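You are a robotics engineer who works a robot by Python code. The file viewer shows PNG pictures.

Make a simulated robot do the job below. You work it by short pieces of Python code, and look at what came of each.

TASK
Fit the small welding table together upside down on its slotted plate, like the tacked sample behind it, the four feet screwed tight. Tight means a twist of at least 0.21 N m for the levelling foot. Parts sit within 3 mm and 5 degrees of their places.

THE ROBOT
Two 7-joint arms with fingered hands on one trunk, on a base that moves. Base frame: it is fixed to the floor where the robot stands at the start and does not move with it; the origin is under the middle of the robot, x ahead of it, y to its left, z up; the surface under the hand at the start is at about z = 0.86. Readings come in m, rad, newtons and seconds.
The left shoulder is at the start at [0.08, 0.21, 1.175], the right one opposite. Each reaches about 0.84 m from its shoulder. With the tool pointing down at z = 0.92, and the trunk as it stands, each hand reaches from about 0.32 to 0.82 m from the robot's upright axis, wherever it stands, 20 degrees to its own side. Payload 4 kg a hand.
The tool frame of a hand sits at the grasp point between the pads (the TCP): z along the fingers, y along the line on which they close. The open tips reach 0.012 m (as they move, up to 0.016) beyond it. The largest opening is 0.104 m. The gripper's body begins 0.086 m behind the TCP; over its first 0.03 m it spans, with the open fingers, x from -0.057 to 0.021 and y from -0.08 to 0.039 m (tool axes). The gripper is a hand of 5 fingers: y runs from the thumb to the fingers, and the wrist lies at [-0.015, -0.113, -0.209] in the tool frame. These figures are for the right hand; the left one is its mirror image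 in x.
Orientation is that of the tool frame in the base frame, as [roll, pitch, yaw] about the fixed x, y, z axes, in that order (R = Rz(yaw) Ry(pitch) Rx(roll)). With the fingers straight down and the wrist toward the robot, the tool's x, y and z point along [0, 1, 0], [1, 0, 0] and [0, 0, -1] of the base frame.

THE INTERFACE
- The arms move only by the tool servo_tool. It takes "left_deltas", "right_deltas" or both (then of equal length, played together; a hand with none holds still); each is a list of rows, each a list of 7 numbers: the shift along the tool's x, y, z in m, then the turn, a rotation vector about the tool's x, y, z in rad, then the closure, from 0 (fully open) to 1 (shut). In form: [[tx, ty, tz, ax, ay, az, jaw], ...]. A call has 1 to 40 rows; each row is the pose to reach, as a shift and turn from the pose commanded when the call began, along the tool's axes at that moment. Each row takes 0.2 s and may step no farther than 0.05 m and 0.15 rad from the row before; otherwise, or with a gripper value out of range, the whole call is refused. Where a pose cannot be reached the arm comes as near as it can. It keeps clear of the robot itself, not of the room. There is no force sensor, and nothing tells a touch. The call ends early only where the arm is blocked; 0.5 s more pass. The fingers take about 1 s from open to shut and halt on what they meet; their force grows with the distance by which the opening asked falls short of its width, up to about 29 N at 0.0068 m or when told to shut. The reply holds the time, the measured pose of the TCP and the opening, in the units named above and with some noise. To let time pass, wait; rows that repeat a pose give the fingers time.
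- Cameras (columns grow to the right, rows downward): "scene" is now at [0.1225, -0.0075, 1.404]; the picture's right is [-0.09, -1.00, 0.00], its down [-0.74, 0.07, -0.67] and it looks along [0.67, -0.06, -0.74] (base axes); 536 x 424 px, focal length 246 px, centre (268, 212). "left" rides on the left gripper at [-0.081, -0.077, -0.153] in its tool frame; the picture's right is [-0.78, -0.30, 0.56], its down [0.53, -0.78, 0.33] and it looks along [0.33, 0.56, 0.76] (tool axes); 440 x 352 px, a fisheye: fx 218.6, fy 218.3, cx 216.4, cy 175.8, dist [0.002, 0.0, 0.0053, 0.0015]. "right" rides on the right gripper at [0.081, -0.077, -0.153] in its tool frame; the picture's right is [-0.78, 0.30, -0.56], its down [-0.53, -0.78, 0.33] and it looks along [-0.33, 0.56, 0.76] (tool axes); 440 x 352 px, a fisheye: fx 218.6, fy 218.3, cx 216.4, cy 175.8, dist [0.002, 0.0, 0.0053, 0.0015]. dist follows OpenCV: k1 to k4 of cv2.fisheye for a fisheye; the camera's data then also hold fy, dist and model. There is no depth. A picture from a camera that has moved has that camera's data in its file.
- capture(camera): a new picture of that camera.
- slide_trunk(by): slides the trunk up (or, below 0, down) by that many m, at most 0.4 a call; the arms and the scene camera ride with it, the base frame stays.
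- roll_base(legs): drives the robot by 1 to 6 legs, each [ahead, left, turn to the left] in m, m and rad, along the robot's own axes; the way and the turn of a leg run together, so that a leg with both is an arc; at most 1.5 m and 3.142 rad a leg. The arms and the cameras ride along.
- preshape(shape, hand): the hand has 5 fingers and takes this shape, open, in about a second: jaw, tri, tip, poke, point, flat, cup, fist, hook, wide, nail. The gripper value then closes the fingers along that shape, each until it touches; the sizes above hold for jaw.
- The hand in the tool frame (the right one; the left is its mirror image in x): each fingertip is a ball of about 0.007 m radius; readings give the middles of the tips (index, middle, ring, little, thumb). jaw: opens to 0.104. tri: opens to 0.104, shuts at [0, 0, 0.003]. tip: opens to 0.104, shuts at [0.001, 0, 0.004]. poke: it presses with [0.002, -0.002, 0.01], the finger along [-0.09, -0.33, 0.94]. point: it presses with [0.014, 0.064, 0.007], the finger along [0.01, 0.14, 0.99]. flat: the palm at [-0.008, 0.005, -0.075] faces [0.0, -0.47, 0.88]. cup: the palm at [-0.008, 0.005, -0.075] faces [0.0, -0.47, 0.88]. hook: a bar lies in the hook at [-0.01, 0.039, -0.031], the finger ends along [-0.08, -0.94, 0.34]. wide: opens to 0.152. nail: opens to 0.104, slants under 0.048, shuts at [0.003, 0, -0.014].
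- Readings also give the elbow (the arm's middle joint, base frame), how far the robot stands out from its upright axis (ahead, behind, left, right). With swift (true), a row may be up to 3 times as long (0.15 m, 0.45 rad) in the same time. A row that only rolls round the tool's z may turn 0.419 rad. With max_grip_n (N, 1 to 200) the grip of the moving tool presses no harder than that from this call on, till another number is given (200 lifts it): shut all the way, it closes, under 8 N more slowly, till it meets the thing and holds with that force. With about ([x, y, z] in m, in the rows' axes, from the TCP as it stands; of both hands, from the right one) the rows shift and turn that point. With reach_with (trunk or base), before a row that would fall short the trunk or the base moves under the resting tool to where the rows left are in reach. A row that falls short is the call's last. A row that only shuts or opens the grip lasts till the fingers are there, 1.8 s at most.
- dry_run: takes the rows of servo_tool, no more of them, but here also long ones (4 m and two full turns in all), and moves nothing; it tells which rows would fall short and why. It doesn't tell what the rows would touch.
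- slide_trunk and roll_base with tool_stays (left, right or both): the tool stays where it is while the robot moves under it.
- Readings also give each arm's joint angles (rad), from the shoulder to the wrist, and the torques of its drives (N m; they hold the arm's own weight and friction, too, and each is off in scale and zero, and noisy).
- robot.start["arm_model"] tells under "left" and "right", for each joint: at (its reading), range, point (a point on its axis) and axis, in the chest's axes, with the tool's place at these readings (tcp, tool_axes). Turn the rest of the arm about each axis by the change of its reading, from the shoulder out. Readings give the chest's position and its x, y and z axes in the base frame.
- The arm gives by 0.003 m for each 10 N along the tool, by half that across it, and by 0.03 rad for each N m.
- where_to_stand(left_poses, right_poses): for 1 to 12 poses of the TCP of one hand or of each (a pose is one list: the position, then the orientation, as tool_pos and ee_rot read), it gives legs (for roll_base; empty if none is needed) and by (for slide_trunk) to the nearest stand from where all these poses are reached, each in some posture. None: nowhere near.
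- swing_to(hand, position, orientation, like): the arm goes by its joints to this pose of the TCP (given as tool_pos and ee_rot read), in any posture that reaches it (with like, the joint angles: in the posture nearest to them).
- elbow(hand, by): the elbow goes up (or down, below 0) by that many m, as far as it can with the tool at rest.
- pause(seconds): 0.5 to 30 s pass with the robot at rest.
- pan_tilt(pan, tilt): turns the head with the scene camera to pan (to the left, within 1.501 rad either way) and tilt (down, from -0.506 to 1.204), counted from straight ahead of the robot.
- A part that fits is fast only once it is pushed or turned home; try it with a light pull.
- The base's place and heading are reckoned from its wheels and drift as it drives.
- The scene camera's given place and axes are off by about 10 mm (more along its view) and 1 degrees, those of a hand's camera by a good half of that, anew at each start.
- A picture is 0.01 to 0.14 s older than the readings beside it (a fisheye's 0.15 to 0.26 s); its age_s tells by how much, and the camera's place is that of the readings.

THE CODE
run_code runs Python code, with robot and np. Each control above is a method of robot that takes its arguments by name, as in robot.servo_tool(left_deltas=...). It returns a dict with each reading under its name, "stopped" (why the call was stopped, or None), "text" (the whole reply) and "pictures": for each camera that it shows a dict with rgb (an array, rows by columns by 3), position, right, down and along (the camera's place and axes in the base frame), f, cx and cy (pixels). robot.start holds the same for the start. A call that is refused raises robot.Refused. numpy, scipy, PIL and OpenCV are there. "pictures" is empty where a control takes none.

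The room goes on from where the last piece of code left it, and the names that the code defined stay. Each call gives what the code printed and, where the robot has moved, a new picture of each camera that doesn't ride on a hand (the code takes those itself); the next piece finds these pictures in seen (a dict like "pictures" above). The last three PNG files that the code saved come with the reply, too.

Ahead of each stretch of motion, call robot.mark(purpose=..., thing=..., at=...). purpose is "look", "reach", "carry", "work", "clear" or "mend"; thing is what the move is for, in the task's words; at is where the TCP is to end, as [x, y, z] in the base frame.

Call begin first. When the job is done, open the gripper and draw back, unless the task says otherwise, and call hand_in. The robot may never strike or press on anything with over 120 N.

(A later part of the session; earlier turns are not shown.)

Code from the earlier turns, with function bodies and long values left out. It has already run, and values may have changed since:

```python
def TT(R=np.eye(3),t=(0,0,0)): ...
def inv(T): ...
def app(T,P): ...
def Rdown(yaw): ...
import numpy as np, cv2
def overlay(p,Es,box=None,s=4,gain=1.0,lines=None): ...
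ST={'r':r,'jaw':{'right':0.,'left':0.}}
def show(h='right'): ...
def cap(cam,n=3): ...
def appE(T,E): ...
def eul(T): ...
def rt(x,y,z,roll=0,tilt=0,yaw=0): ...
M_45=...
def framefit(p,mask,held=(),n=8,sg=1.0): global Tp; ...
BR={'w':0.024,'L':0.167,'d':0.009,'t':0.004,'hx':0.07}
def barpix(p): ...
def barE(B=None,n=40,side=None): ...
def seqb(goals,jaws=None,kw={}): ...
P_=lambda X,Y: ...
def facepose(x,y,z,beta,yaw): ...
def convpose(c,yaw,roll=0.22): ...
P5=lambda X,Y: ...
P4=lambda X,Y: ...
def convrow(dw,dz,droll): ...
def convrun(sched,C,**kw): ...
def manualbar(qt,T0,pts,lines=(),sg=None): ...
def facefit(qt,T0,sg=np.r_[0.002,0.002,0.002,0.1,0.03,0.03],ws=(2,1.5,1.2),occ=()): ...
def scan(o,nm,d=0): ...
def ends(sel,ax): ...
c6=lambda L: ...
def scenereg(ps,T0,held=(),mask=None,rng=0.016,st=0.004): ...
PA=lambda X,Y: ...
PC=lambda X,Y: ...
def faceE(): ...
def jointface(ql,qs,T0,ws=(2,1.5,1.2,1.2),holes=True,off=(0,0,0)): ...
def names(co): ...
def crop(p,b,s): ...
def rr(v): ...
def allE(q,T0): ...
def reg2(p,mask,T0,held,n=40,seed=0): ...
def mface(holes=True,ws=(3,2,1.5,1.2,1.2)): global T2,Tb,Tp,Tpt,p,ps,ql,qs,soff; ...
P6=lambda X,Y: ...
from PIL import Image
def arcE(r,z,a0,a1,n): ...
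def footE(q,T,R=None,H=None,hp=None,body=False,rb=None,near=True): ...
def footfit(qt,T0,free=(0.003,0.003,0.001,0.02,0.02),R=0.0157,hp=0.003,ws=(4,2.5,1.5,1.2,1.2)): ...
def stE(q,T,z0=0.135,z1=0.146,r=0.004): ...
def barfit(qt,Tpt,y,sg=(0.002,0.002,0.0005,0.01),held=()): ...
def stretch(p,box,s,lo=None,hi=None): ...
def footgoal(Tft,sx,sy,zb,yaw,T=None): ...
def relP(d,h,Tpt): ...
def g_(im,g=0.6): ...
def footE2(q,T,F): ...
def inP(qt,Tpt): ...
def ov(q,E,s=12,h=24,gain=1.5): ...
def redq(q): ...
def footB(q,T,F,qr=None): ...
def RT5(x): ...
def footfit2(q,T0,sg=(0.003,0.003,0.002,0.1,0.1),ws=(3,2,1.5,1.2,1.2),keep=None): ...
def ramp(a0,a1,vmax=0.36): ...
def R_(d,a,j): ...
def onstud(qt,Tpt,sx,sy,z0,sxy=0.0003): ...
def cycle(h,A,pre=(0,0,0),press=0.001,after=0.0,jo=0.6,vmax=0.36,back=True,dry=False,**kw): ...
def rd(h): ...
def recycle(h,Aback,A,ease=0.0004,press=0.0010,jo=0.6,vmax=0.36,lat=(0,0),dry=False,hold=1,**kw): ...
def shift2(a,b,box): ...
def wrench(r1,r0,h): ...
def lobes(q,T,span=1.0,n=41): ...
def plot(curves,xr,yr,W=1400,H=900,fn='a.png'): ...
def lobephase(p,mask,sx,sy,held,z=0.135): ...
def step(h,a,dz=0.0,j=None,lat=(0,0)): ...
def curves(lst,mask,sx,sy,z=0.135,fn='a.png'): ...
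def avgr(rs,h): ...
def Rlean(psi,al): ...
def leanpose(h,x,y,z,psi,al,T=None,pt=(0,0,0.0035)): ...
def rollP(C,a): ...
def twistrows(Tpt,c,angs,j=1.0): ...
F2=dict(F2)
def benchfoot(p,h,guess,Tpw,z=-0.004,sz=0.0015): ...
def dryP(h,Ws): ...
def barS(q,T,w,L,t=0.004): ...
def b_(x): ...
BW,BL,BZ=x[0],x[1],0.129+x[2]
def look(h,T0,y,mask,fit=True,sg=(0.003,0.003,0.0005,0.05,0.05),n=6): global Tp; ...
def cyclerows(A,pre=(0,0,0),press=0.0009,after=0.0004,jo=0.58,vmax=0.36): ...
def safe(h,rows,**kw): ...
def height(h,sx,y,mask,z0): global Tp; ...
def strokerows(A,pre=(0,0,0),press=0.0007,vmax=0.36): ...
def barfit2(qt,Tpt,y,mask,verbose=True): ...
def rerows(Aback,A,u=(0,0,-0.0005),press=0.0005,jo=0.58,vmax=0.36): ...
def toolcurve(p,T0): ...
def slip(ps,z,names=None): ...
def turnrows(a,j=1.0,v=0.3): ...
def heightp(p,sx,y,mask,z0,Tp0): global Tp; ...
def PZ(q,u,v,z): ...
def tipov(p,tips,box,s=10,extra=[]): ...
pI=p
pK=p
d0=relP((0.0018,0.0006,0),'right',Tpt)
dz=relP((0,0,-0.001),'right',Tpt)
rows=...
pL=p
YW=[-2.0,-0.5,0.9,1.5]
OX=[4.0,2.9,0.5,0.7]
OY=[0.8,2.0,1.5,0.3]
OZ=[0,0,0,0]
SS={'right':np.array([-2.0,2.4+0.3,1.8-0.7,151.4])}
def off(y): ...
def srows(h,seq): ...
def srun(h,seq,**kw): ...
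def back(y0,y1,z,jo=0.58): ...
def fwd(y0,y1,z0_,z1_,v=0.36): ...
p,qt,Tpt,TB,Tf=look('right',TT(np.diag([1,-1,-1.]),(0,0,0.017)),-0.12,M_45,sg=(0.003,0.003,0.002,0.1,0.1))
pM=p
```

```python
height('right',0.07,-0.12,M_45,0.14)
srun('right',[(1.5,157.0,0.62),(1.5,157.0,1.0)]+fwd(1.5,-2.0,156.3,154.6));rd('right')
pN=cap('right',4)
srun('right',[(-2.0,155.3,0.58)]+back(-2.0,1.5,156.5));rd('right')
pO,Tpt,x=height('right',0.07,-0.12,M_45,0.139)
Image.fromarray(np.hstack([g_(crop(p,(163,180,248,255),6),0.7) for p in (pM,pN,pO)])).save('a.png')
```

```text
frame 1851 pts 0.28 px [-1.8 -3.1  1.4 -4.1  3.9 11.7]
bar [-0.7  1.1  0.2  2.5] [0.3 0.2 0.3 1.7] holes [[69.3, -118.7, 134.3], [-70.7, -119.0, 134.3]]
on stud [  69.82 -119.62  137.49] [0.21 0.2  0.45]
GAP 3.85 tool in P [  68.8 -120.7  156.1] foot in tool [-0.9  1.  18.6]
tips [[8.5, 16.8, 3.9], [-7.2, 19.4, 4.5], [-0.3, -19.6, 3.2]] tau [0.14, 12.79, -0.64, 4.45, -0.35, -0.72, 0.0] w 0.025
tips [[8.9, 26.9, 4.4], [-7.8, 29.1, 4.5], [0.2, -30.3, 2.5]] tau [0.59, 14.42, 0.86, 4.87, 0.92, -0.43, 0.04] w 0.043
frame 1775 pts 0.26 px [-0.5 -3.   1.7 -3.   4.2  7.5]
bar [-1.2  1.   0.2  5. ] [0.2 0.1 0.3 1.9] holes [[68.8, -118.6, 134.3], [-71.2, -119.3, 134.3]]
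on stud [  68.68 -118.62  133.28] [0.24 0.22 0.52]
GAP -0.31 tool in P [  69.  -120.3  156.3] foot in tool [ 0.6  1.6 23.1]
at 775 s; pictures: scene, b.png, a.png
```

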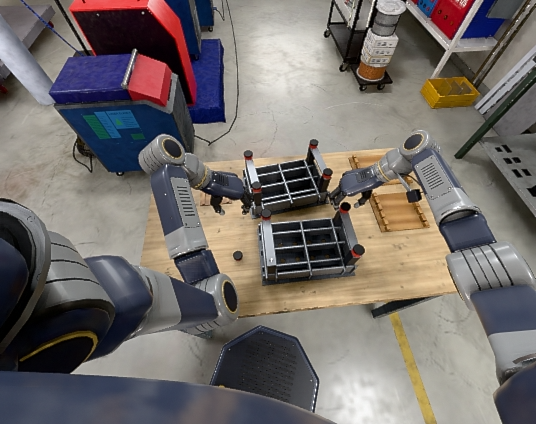

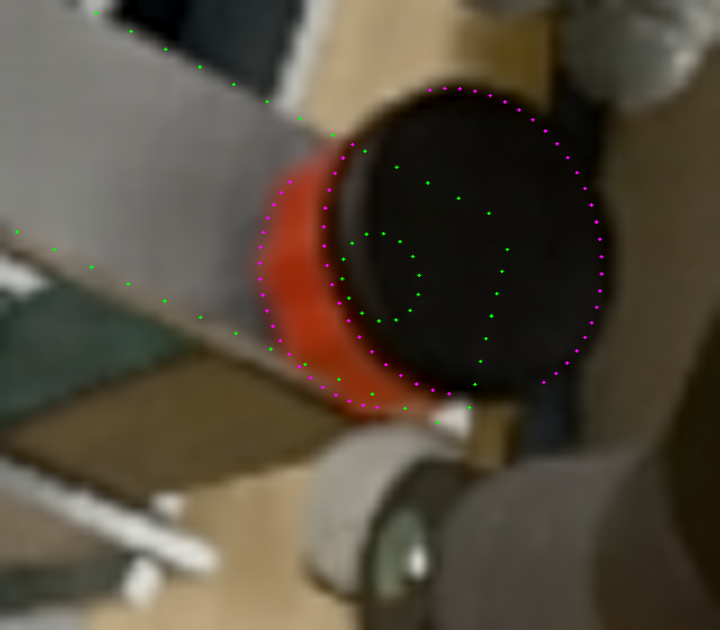

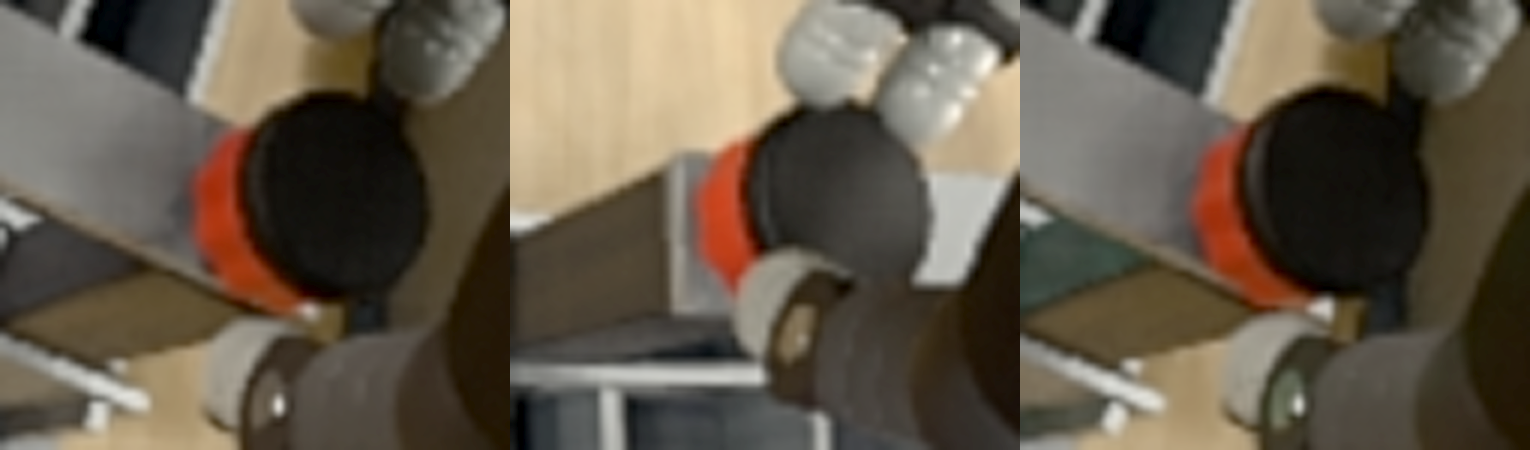

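```python
ims=[]
for p in (pM,pO):
    qt,Tpt,_=framefit(p,M_45);TB=barfit2(qt,Tpt,-0.12,M_45);qt['mask']=None
    q=inP(qt,Tpt)
    T,s=footfit2(q,rt(0.0695,-0.12,0.139),sg=(0.003,0.003,0.003,0.03,0.03),ws=(4,3,2,1.5,1.2));print(eul(T),(s*1000).round(1),'tool',eul(inv(Tpt))[:3])
    im=g_(overlay(q,[appE(TB,barE(dict(BR,w=BW,L=BL))),footE2(q,T,F2)],(180,185,245,245),12,1.0),0.5);ims.append(im)
Image.fromarray(np.hstack(ims)).save('a.png')
Image.fromarray(np.hstack([g_(crop(p,(180,185,245,245),12),0.5) for p in (pM,pO)])).save('b.png')
```

```text
frame 1845 pts 0.27 px [-1.8 -3.1  1.4 -4.3  5.1 11.7]
bar [-0.8  1.1  0.2  3. ] [0.3 0.2 0.3 1.7] holes [[69.2, -118.7, 134.3], [-70.8, -119.1, 134.3]]
[  68.7 -120.6  140.1   31.4  -15.5    0.2] [ 0.3  0.3  0.6 11.9 10.5] tool [  68.6 -120.7  156.1]
frame 1772 pts 0.26 px [-0.6 -3.   1.7 -2.9  4.6  7.6]
bar [-1.3  1.   0.2  5.1] [0.2 0.1 0.3 1.8] holes [[68.7, -118.6, 134.3], [-71.3, -119.3, 134.3]]
[  66.4 -121.   139.9   23.1  -38.     0.4] [ 0.3  0.3  0.7 13.9 12.8] tool [  69.  -120.3  156.4]
at 775 s; pictures: a.png, b.png
```

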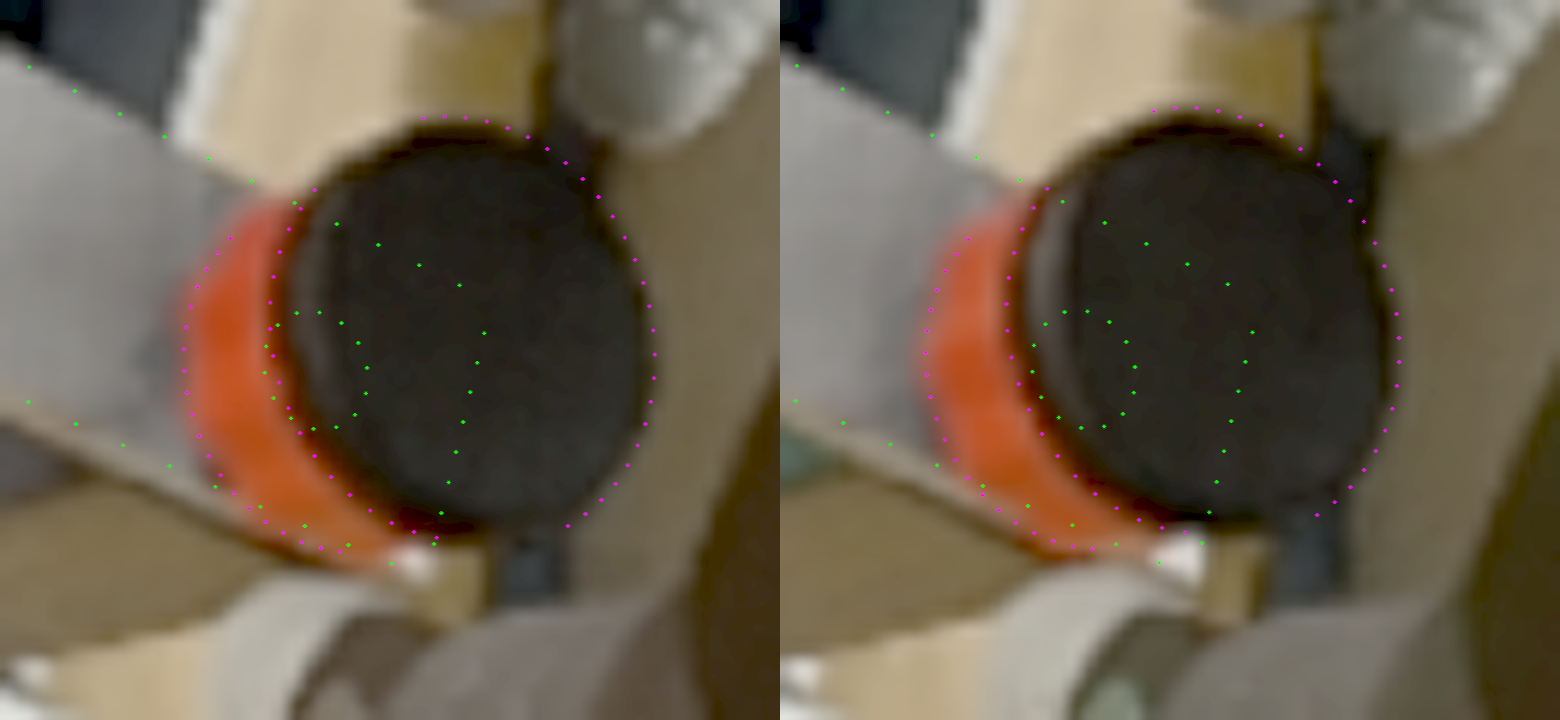

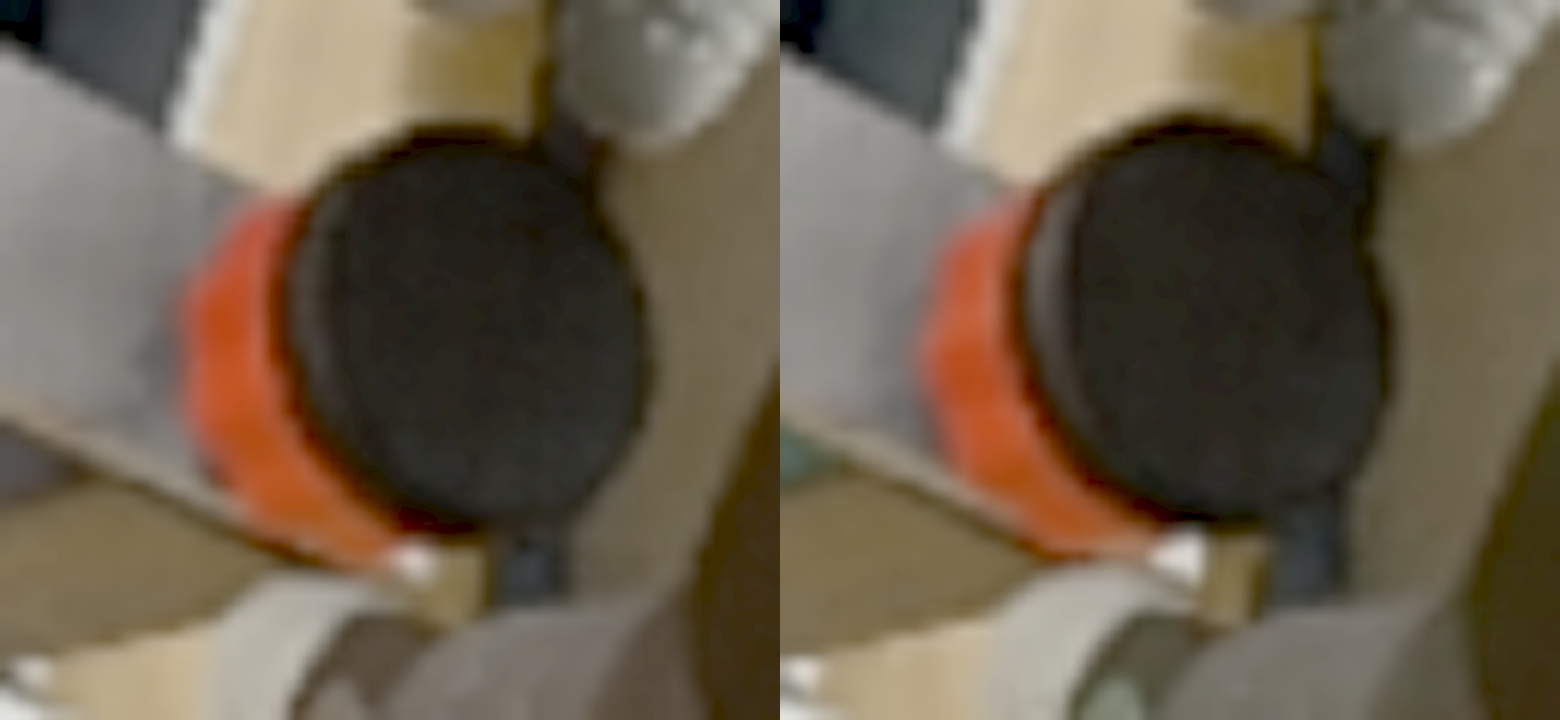

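```python
def state(p,mask,y,sx,z,sz=0.0005,fit=True):
    qt,Tpt,_=framefit(p,mask);TB=barfit2(qt,Tpt,y,mask);qt['mask']=None;q=inP(qt,Tpt)
    T,s=footfit2(q,rt(sx,y,z),sg=(0.003,0.003,sz,0.01,0.01),ws=(5,3,2,1.5,1.2));print('foot',eul(T)[:3],'in tool',(app(Tpt,T[:3,3])*1000).round(1),'tool',eul(inv(Tpt))[:3])
    return q,Tpt,TB,T
for p,z in ((pL,0.1393),(pM,0.1393),(pN,0.1385),(pO,0.1385)):
    q,Tpt,TB,T=state(p,M_45,-0.12,0.069,z)
Image.fromarray(np.hstack([g_(crop(p,(90,130,290,330),4),0.7) for p in (pL,pN)])).save('a.png')
```

```text
frame 858 pts 0.27 px [ 8.3 -3.3  2.6  1.6 -1.7  3.4]
bar [ 1.   1.6 -0.  -5.1] [0.5 0.4 0.4 7.3] holes [[71.0, -118.8, 134.1], [-69.0, -118.1, 134.1]]
foot [  66.2 -119.1  139.3] in tool [-0.1 -1.6 13.9] tool [  65.6 -120.5  153.1]
frame 1844 pts 0.28 px [-1.8 -3.   1.3 -3.4  3.1 11.3]
bar [-0.7  1.2  0.2  2.6] [0.3 0.2 0.3 1.8] holes [[69.3, -118.6, 134.3], [-70.7, -118.9, 134.3]]
foot [  69.3 -120.5  139.6] in tool [-0.3  0.1 16.6] tool [  69.  -120.6  156.2]
frame 870 pts 0.28 px [ 5.3 -2.6  2.7 -0.9  0.3  4.5]
bar [ 0.7  1.5 -0.  -9.7] [0.4 0.4 0.4 7.8] holes [[70.7, -119.2, 134.1], [-69.3, -117.9, 134.1]]
foot [  67.1 -119.5  138.6] in tool [-0.1 -1.3 17.2] tool [  66.6 -120.7  155.7]
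frame 1770 pts 0.26 px [-0.6 -3.   1.7 -2.3  2.7  7. ]
bar [-1.   1.1  0.2  4.5] [0.2 0.1 0.3 1.8] holes [[69.0, -118.6, 134.3], [-71.0, -119.2, 134.3]]
foot [  66.9 -120.7  139. ] in tool [ 2.4 -0.7 17.4] tool [  69.3 -120.2  156.4]
at 775 s; pictures: a.png
```

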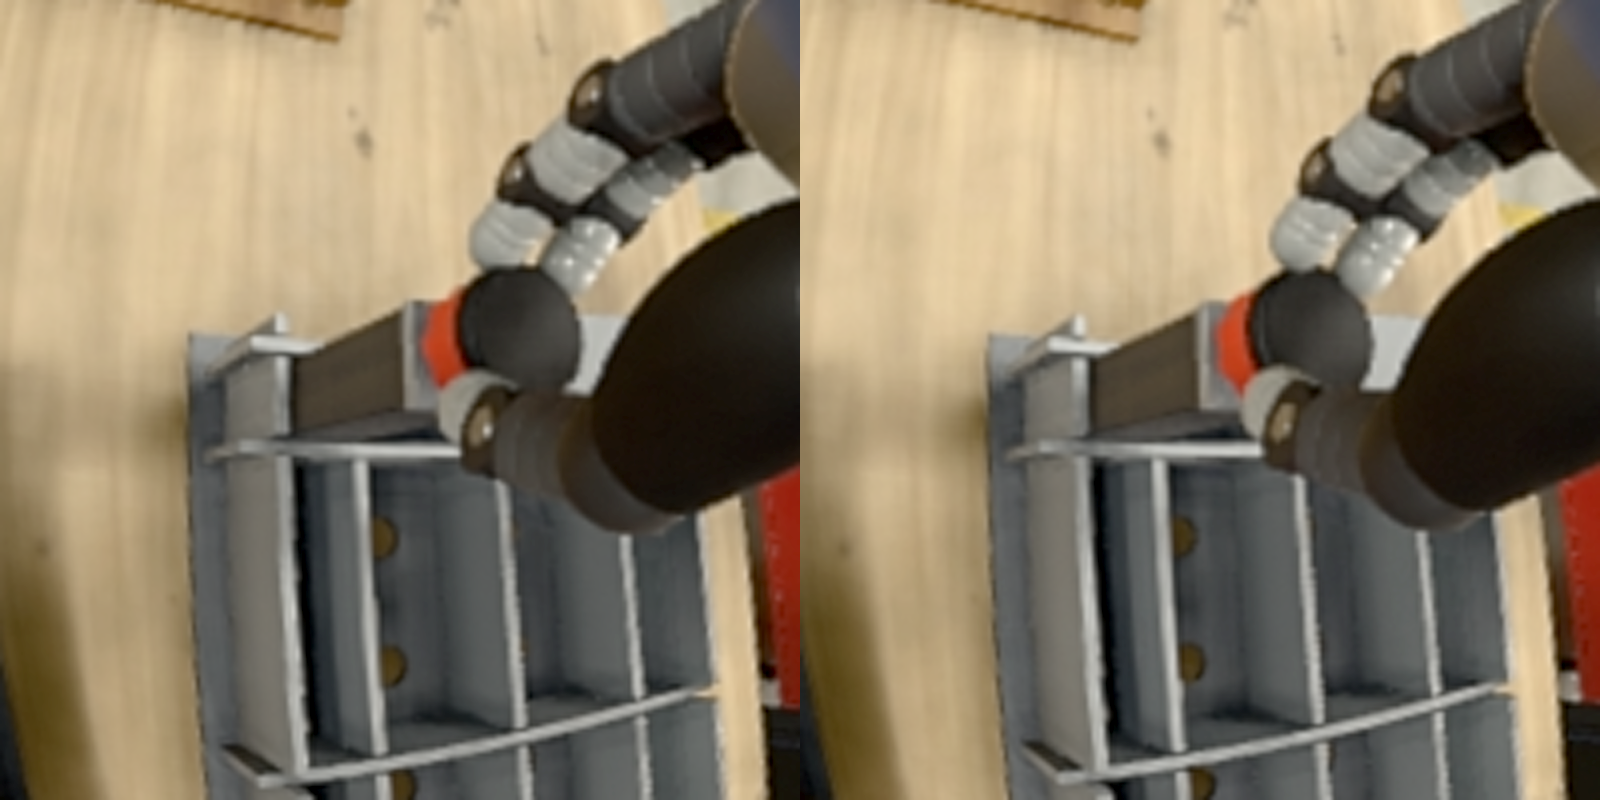

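```python
OX=[6.8,4.0,1.0,1.0];OY=[1.0,2.0,1.5,0.4]
def srows(h,seq):
    """seq: (yaw,z,jaw[,dx,dy]) -> rows; keeps the tool on the stud's axis"""
    S0=SS[h];R=Rdown(S0[0]);rows=[]
    for s in seq:
        y,z,j=s[:3];o=off(y)
        if len(s)>3:o=o+[s[3],s[4],0]
        d=np.array([o[0]-S0[1],o[1]-S0[2],z+o[2]-S0[3]])/1000
        rows.append(R_(R.T@d,S0[0]-y,j))
    return rows,np.array([y,o[0],o[1],z+o[2]])
f=fwd(1.5,-2.0,156.0,154.2);f[0]=f[0]+(-1.5,0);f[1]=f[1]+(-0.7,0)
srun('right',[(1.5,156.5,0.62,-2.2,0),(1.5,156.5,1.0,-2.2,0)]+f);rd('right')
pN2=cap('right',4);state(pN2,M_45,-0.12,0.069,0.1378)
srun('right',[(-2.0,154.8,0.58)]+back(-2.0,1.5,156.0));rd('right')
pO2=cap('right',6);state(pO2,M_45,-0.12,0.069,0.1378)
Image.fromarray(np.hstack([g_(crop(p,(163,180,248,255),6),0.6) for p in (pM,pO,pO2)])).save('a.png')
Image.fromarray(np.hstack([g_(crop(p,(163,180,248,255),6),0.6) for p in (pL,pN,pN2)])).save('b.png')
```

```text
tips [[9.5, 16.5, 3.6], [-8.9, 19.9, 3.6], [-0.5, -20.3, 2.3]] tau [0.42, 12.44, -1.13, 4.49, 0.0, -0.82, 0.0] w 0.0248
frame 847 pts 0.25 px [  8.4  -1.1   4.3  -0.3   2.2 -12.6]
bar [ -2.1   1.2   0.1 -20.2] [0.2 0.5 0.4 7.7] holes [[67.9, -120.2, 134.2], [-72.1, -117.4, 134.2]]
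foot [  68.9 -120.1  137.7] in tool [-1.  -1.5 17. ] tool [  69.2 -121.9  154.6]
tips [[9.6, 28.3, 4.2], [-9.1, 29.4, 4.0], [-0.4, -30.0, 2.9]] tau [0.09, 14.54, 0.76, 4.95, 0.68, -0.39, 0.01] w 0.0446
frame 1793 pts 0.27 px [-3.6 -2.8  1.  -2.3  1.6 17.5]
bar [-0.4  0.8  0.2 -2.8] [0.3 0.1 0.3 1.7] holes [[69.6, -119.4, 134.3], [-70.4, -119.0, 134.3]]
foot [  69.4 -120.6  138.3] in tool [ 0.3 -0.5 17.6] tool [  69.7 -120.2  155.9]
at 783 s; pictures: scene, a.png, b.png
```

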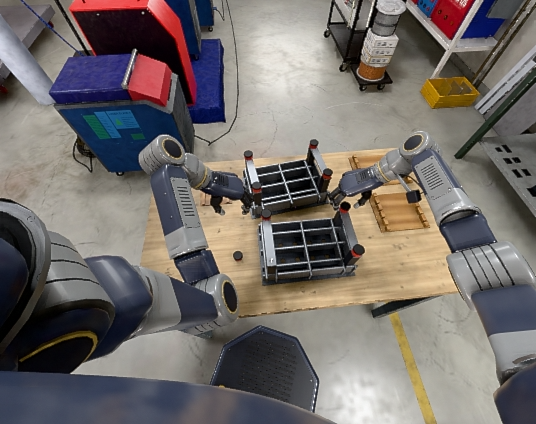

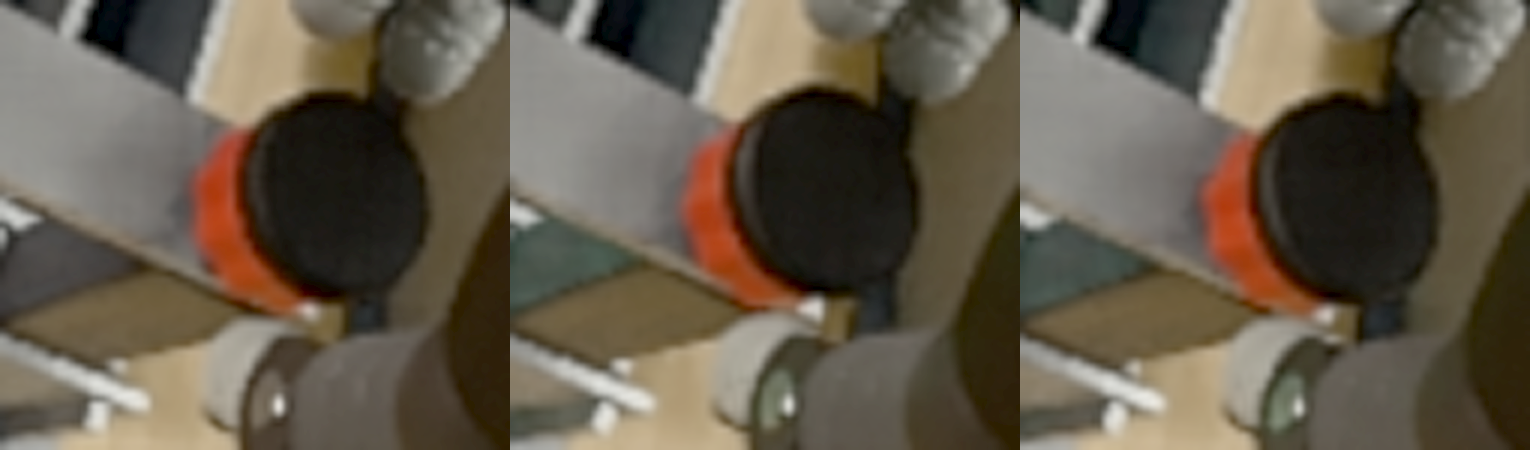

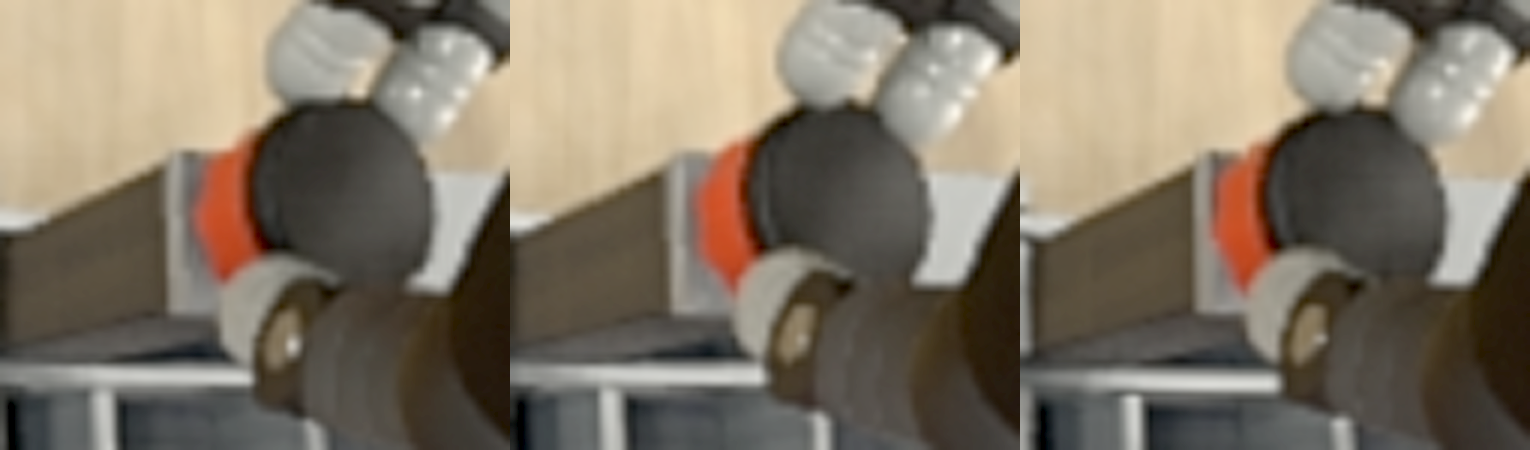

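```python
for k,(za,zb) in enumerate([(156.0,154.0),(155.6,153.7),(155.3,153.5)]):
    srun('right',[(1.5,za,1.0)]+fwd(1.5,-2.0,za-0.3,zb)+[(-2.0,zb+0.5,0.58)]+back(-2.0,1.5,za-0.4));rd('right')
    if ST['r']['stopped']:break
pO3=cap('right',6);state(pO3,M_45,-0.12,0.069,0.1355)
Image.fromarray(np.hstack([g_(crop(p,(163,180,248,255),6),0.6) for p in (pM,pO2,pO3)])).save('a.png')
```

```text
tips [[9.6, 28.3, 4.2], [-8.1, 28.9, 3.8], [0.1, -28.2, 3.1]] tau [0.21, 14.77, 0.86, 4.89, 0.96, -0.22, 0.02] w 0.0425
tips [[9.6, 28.3, 4.2], [-8.1, 28.9, 3.8], [0.1, -28.2, 3.1]] tau [0.47, 14.57, 0.75, 4.8, 0.86, -0.38, 0.07] w 0.044
tips [[9.6, 28.3, 4.2], [-9.0, 29.2, 4.2], [0.0, -30.0, 3.5]] tau [0.62, 13.66, 0.8, 5.18, 0.98, -0.37, -0.02] w 0.0435
frame 1802 pts 0.27 px [-1.1 -1.5  2.2 -3.3  5.9  2. ]
bar [-0.7  0.9  0.3  1.7] [0.3 0.2 0.3 1.8] holes [[69.3, -119.0, 134.4], [-70.7, -119.3, 134.4]]
foot [  68.5 -121.   135.9] in tool [ 1.  -0.1 18.7] tool [  69.4 -121.1  154.6]
at 806 s; pictures: scene, a.png
```

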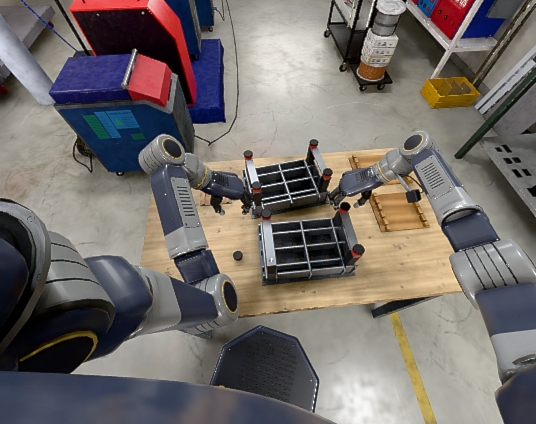

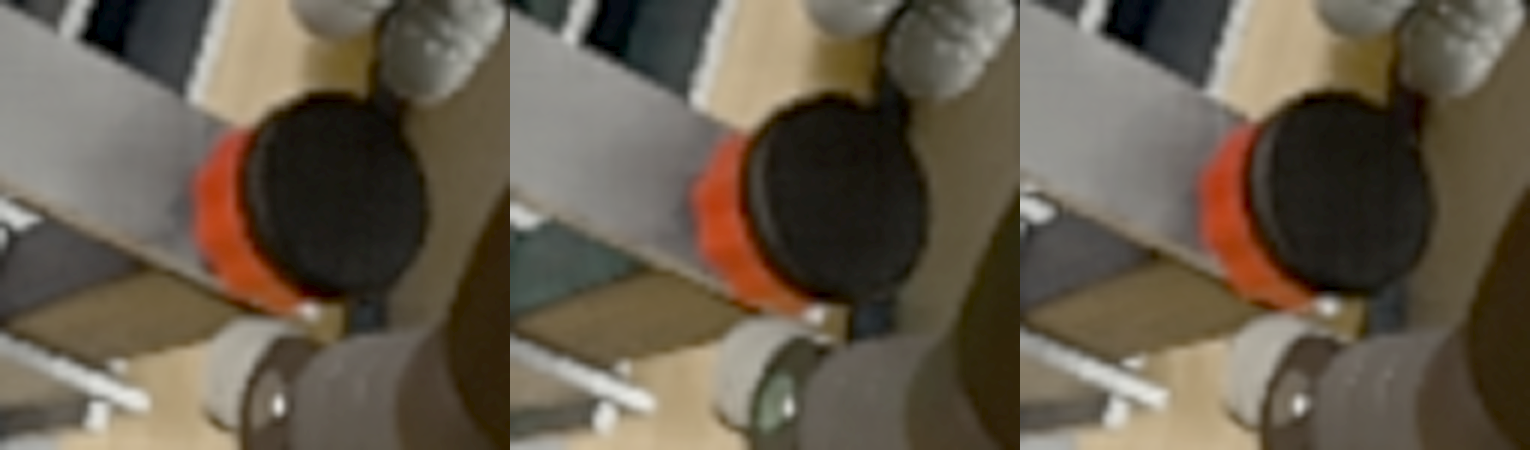

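```python
for p in (pM,pO,pO2,pO3):
    qt,Tpt,_=framefit(p,M_45);qt['mask']=None;q=inP(qt,Tpt)
    T,s=footfit2(q,rt(0.069,-0.1205,0.138),sg=(0.003,0.003,0.005,0.01,0.01),ws=(4,3,2,1.5,1.2));print(eul(T),(s*1000).round(1))
pl=cap('left',4)
Image.fromarray(pl['rgb'].astype(np.uint8)).resize((880,704)).save('a.png')
Image.fromarray(np.hstack([g_(crop(p,(180,185,245,245),12),0.5) for p in (pM,pO3)])).save('b.png')
```

```text
frame 1850 pts 0.27 px [-1.8 -3.1  1.4 -4.4  5.3 11.5]
[  68.7 -120.8  140.1   12.8   -9.8    0.1] [0.3 0.3 0.7 8.1 7.5]
frame 1771 pts 0.26 px [-0.6 -3.   1.7 -3.1  4.6  7.6]
[  66.  -121.2  140.    11.6  -10.3    0.1] [0.3 0.3 0.7 8.4 8.5]
frame 1795 pts 0.27 px [-3.6 -2.8  1.1 -2.8  3.3 18.6]
[  68.4 -121.3  139.6   10.4  -10.1    0.1] [0.3 0.3 0.6 7.9 7.8]
frame 1802 pts 0.27 px [-1.1 -1.5  2.2 -3.4  6.7  2.2]
[  67.7 -121.7  137.3    6.9   -9.2    0. ] [0.3 0.3 0.7 8.1 8. ]
at 806 s; pictures: a.png, b.png
```

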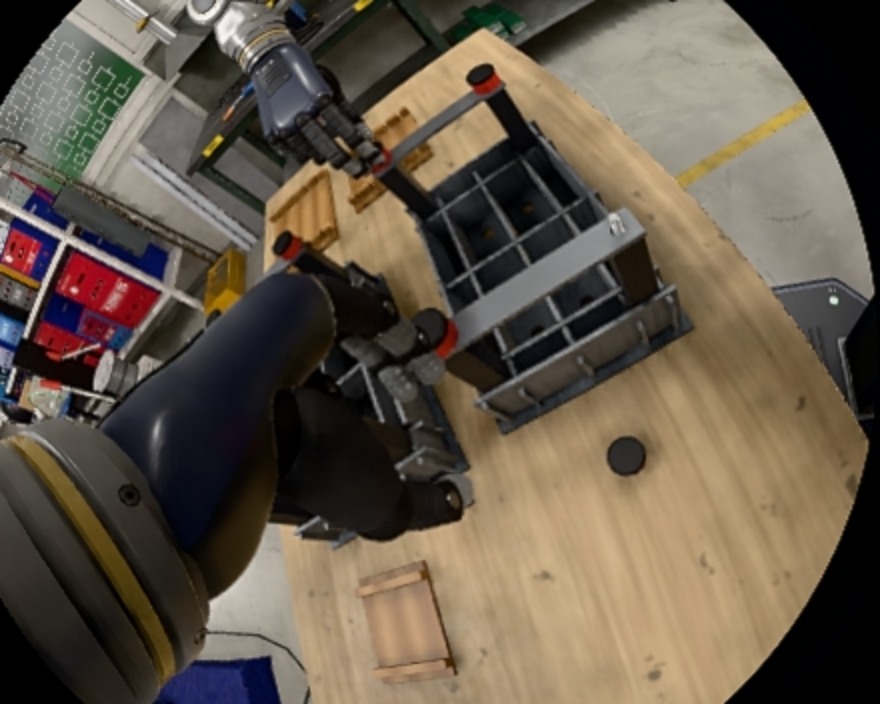

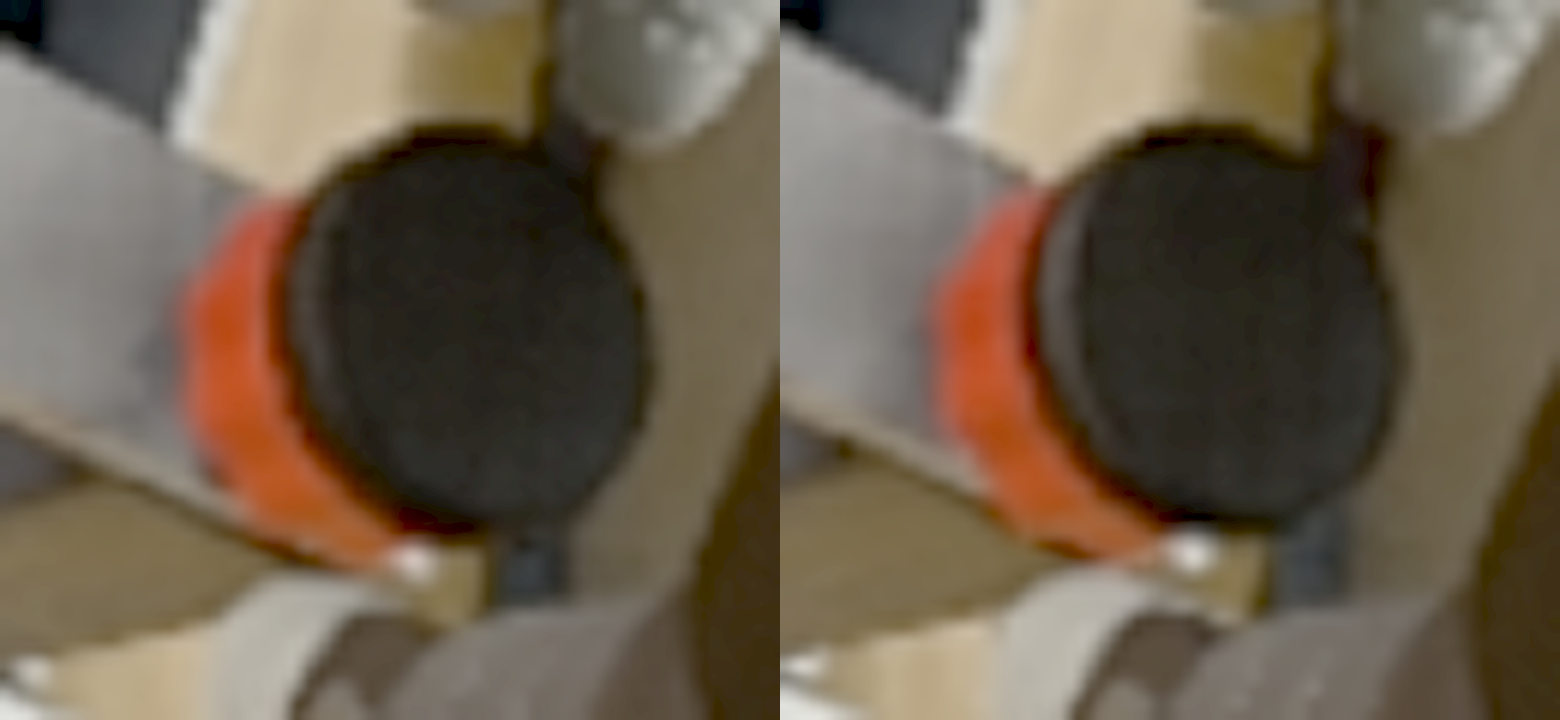

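```python
srun('right',[(1.5,155.0,1.0)]+fwd(1.5,-0.3,154.7,154.0));rd('right');a1=cap('right',5)
ys=ramp(-0.3,-1.98,0.36)+[-2.0]
tips=np.array(ST['r']['right_fingertips'])*1000
if abs(tips[4,0])<1.8:
    srun('right',[(y,154.0-0.5*(-0.3-y)/1.7,1.0) for y in ys]);rd('right');a2=cap('right',5)
    slip([a1,a2],0.018);state(a2,M_45,-0.12,0.069,0.135,sz=0.002)
```

```text
tips [[9.6, 15.6, 4.3], [-9.0, 18.9, 4.6], [-0.6, -19.2, 2.6]] tau [0.63, 9.02, 0.4, 5.74, -0.68, 0.17, 0.08] w 0.0225
tips [[10.0, 15.3, 3.7], [-9.3, 18.2, 3.7], [-1.7, -19.7, 3.0]] tau [0.02, 12.63, -0.98, 4.94, -0.06, 0.1, 0.12] w 0.0217
foot in tool [ 1.1 -2.7 18.2]
foot in tool [ 1.1 -2.1 18.2]
frame 851 pts 0.27 px [ 8.6 -0.4  3.8  0.9  2.5 -8.5]
bar [ -1.8   1.5   0.1 -10.8] [0.2 0.4 0.4 7.2] holes [[68.2, -119.3, 134.2], [-71.8, -117.7, 134.2]]
foot [  68.9 -120.2  134.2] in tool [ 0.4 -1.5 19.5] tool [  67.8 -121.3  153.7]
at 811 s; pictures: scene, a.png, b.png
```

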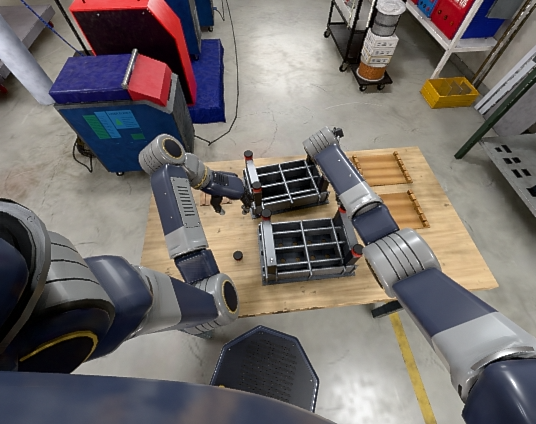

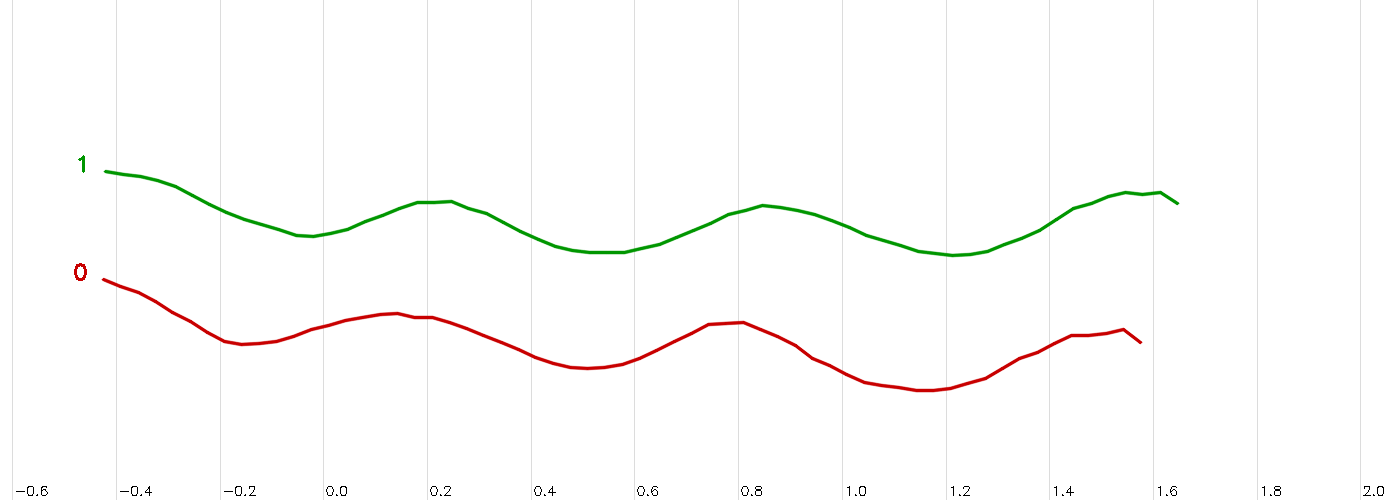

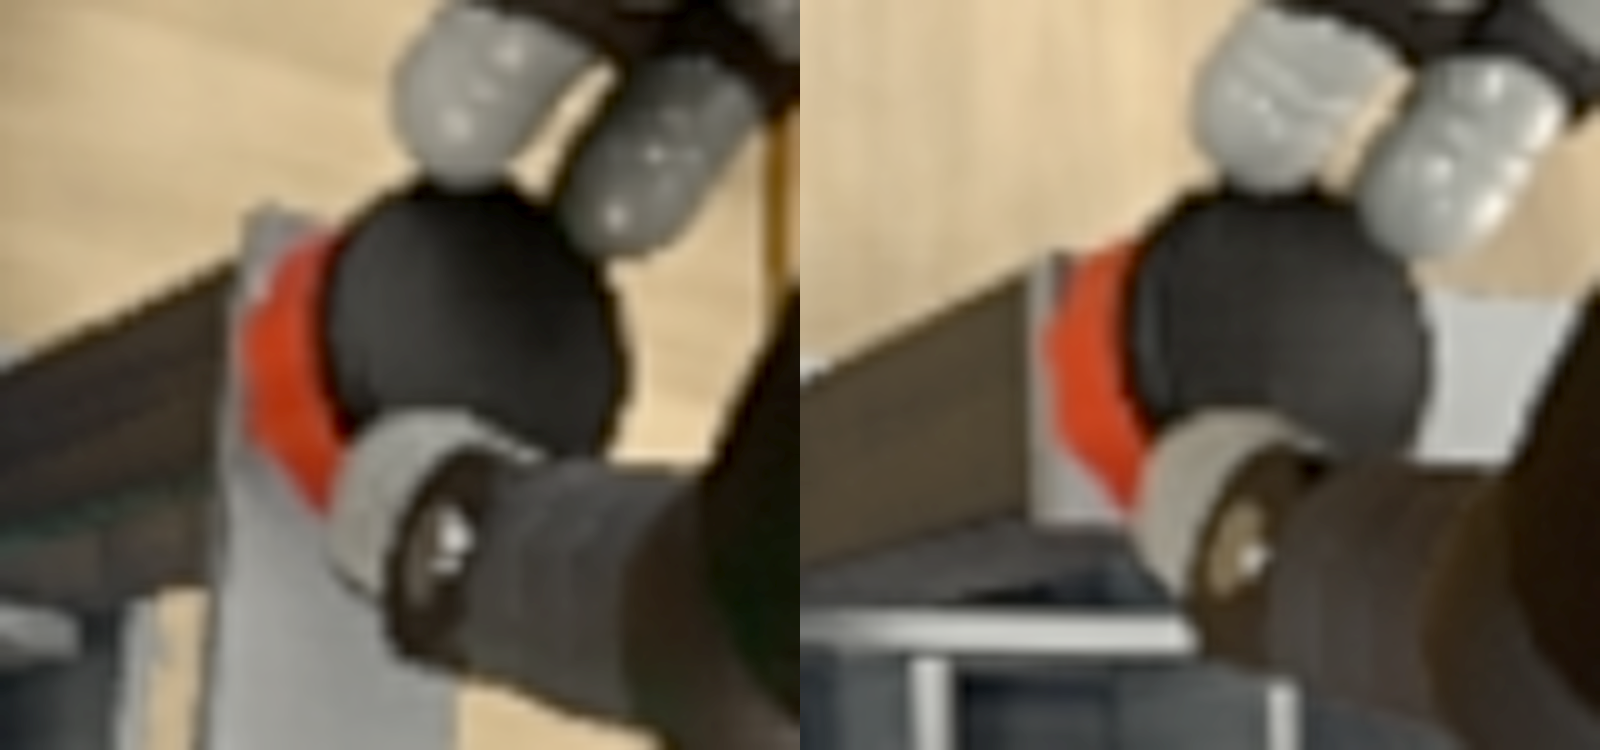

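```python
srun('right',[(-2.0,153.8,0.58)]+back(-2.0,0.4,152.8)+[(0.4,152.8,0.58)]);rd('right')
b0=cap('right',6);q,Tpt,TB,T=state(b0,M_45,-0.12,0.069,0.1345,sz=0.002)
Image.fromarray(g_(overlay(q,[appE(TB,barE(dict(BR,w=BW,L=BL))),footE2(q,T,F2)],(163,175,253,260),9,1.0),0.6)).save('b.png')
curves([('a1',a1),('a2',a2),('b0',b0)],M_45,0.069,-0.12,z=0.1345)
```

```text
tips [[9.2, 29.2, 4.2], [-9.0, 29.5, 4.1], [-0.7, -30.3, 3.9]] tau [0.39, 9.83, 1.17, 6.42, 0.33, 0.74, 0.02] w 0.0441
frame 1286 pts 0.19 px [ 0.7  1.3  1.7  0.6  0.8 12.5]
bar [-0.4 -0.5 -0.2  3.9] [0.3 0.1 0.4 2.1] holes [[69.6, -120.3, 133.9], [-70.4, -120.8, 133.9]]
foot [  69.2 -120.5  135.9] in tool [ 2.   0.4 16.5] tool [  69.6 -122.5  152.4]
frame 1076 pts 0.25 px [  7.1   3.6   1.4   8.2  -5.1 -18.6]
55 pts 0.23 px
bar [ 0.7 -0.6  0.4 -2.7] [0.3 0.3 0.5 2. ] holes [[70.7, -120.8, 133.4], [-69.3, -120.4, 133.4]]
a1 foot [  69.3 -121.6  134.6] in tool [-0.1 -1.  21.1]
frame 845 pts 0.27 px [  9.1   0.    3.6   9.8  -7.2 -14. ]
19 pts 0.14 px
bar [ 1.3  1.2 -0.1 -7. ] [0.3 0.4 0.5 6.9] holes [[71.3, -119.3, 132.9], [-68.7, -118.3, 132.9]]
a2 foot [  70.2 -119.1  134.5] in tool [ 0.3 -1.4 19.8]
frame 1287 pts 0.20 px [ 0.7  1.3  1.5  3.1 -4.1 12.4]
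64 pts 0.44 px
bar [0.2 0.2 0.5 8.5] [0.3 0.1 0.5 1.6] holes [[70.2, -119.2, 133.5], [-69.8, -120.4, 133.5]]
b0 foot [  70.9 -120.5  134.8] in tool [ 1.4  1.1 17.7]
at 814 s; pictures: scene, b.png, a.png
```

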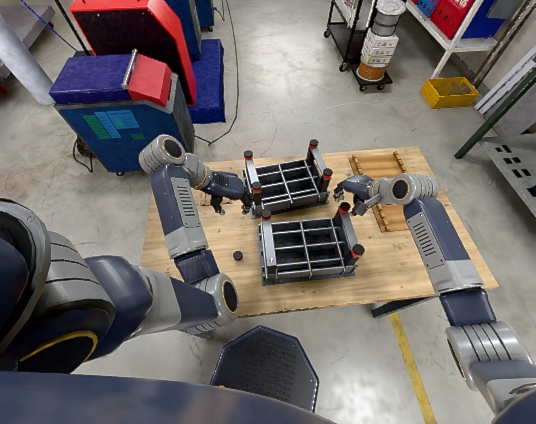

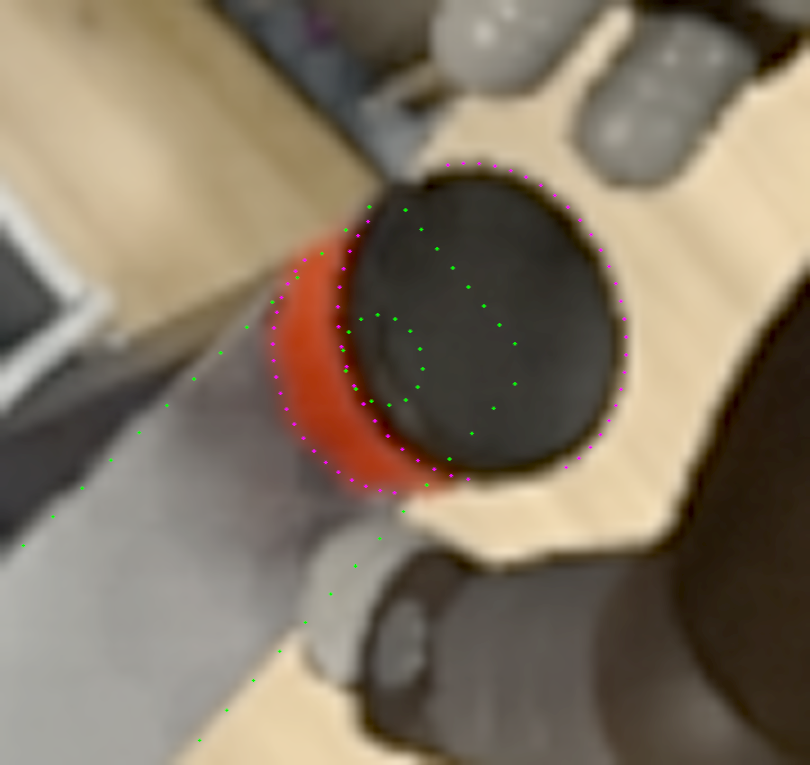

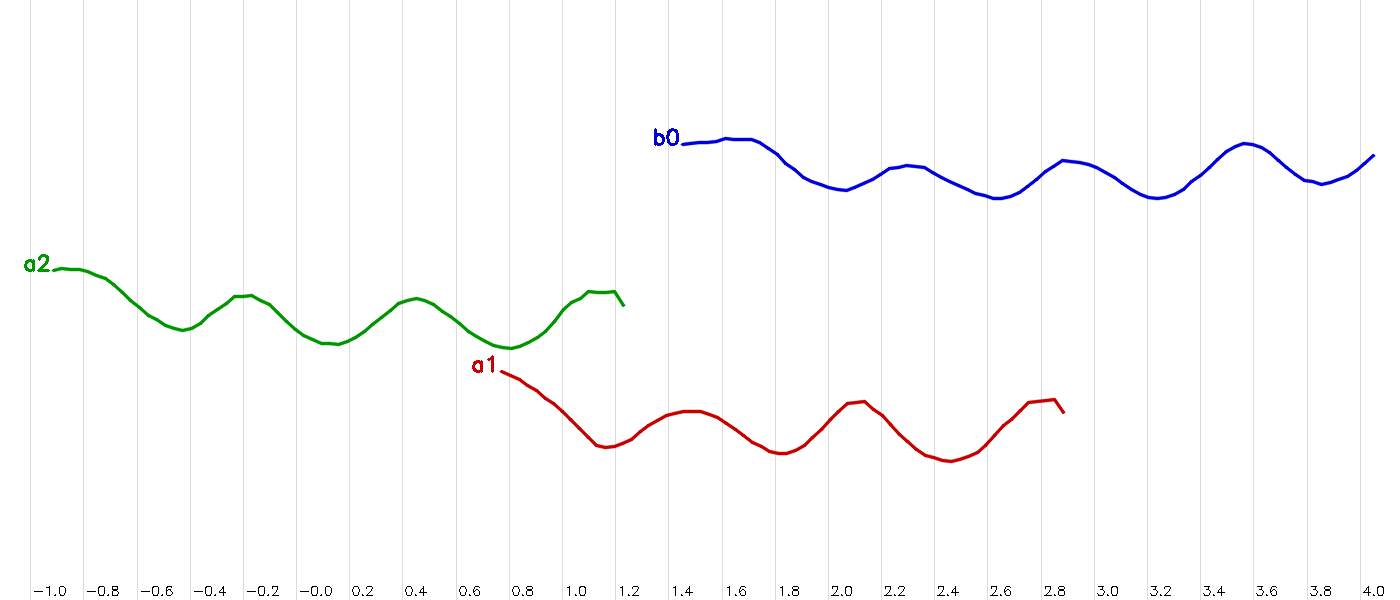

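```python
YW=[-2.0,-0.5,0.4,0.9,1.5];OX=[7.2,4.2,1.9,1.0,1.0];OY=[1.7,3.0,3.3,2.3,0.8];OZ=[0]*5
def tphase(p,z):
    th,r,T=toolcurve(p,TT(np.eye(3),(0.0012 if p['cam']=='left' else 0.0,-0.0008,z)))
    k=(th>th.min()+0.15)&(th<th.max()-0.35);th=th[k];r=r[k];t=th-th.mean()
    A=np.c_[np.cos(10*th),np.sin(10*th),np.ones_like(t),t,t*t];c=np.linalg.lstsq(A,r,rcond=None)[0]
    return np.arctan2(c[1],c[0])/10,np.hypot(c[0],c[1])
def wrapl(a): return (a+0.15)%(np.pi/5)-0.15
print(tphase(a1,0.0195),tphase(a2,0.0195))
srun('right',[(0.4,152.6,0.62),(0.4,152.6,1.0),(0.4,152.6,1.0)]);rd('right')
c0=cap('right',5);ph0=tphase(c0,0.0175);print(ph0);cs=[c0];y=0.4;tx0=ST['r']['right_fingertips'][4][0]
for k in range(3):
    srun('right',[(y-a,152.3,1.0) for a in (0.1,0.33,0.58,0.76,0.8)]);y-=0.8;rd('right')
    c=cap('right',5);cs.append(c);ph=tphase(c,0.0175);sl=wrapl(ph[0]-ph0[0]);print('slip',round(sl,3),ph)
    if abs(sl)>0.13 or abs(ST['r']['right_fingertips'][4][0]-tx0)>0.002:break
slip(cs,0.0175)
```

```text
(np.float64(nan), np.float64(nan)) (np.float64(0.2499291171768457), np.float64(0.384312991428876))
tips [[8.4, 17.7, 2.9], [-8.4, 20.0, 4.2], [-0.4, -20.9, 2.7]] tau [0.57, 10.43, 1.13, 5.64, 0.15, 0.65, 0.04] w 0.0271
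(np.float64(nan), np.float64(nan))
tips [[8.3, 16.3, 3.2], [-7.6, 19.7, 3.8], [-0.1, -21.1, 2.1]] tau [0.24, 8.89, 0.43, 5.66, -0.59, 0.25, 0.05] w 0.026
slip nan (np.float64(nan), np.float64(nan))
tips [[9.0, 17.2, 4.1], [-9.1, 20.4, 3.7], [-0.1, -19.7, 2.8]] tau [0.94, 8.55, -0.65, 4.95, -0.46, -0.6, -0.01] w 0.0241
slip nan (np.float64(nan), np.float64(nan))
tips [[7.6, 16.2, 4.4], [-9.1, 20.4, 3.7], [-0.1, -19.7, 2.8]] tau [-0.21, 11.93, -0.91, 5.19, 0.25, -0.93, 0.0] w 0.0235
slip nan (np.float64(nan), np.float64(nan))
foot in tool [-0.  -0.6 17.3]
foot in tool [ 0.3 -1.3 17.6]
foot in tool [ 0.4 -1.2 17.6]
foot in tool [-0.3 -1.  17.6]
at 820 s; pictures: scene, a.png, b.png
```

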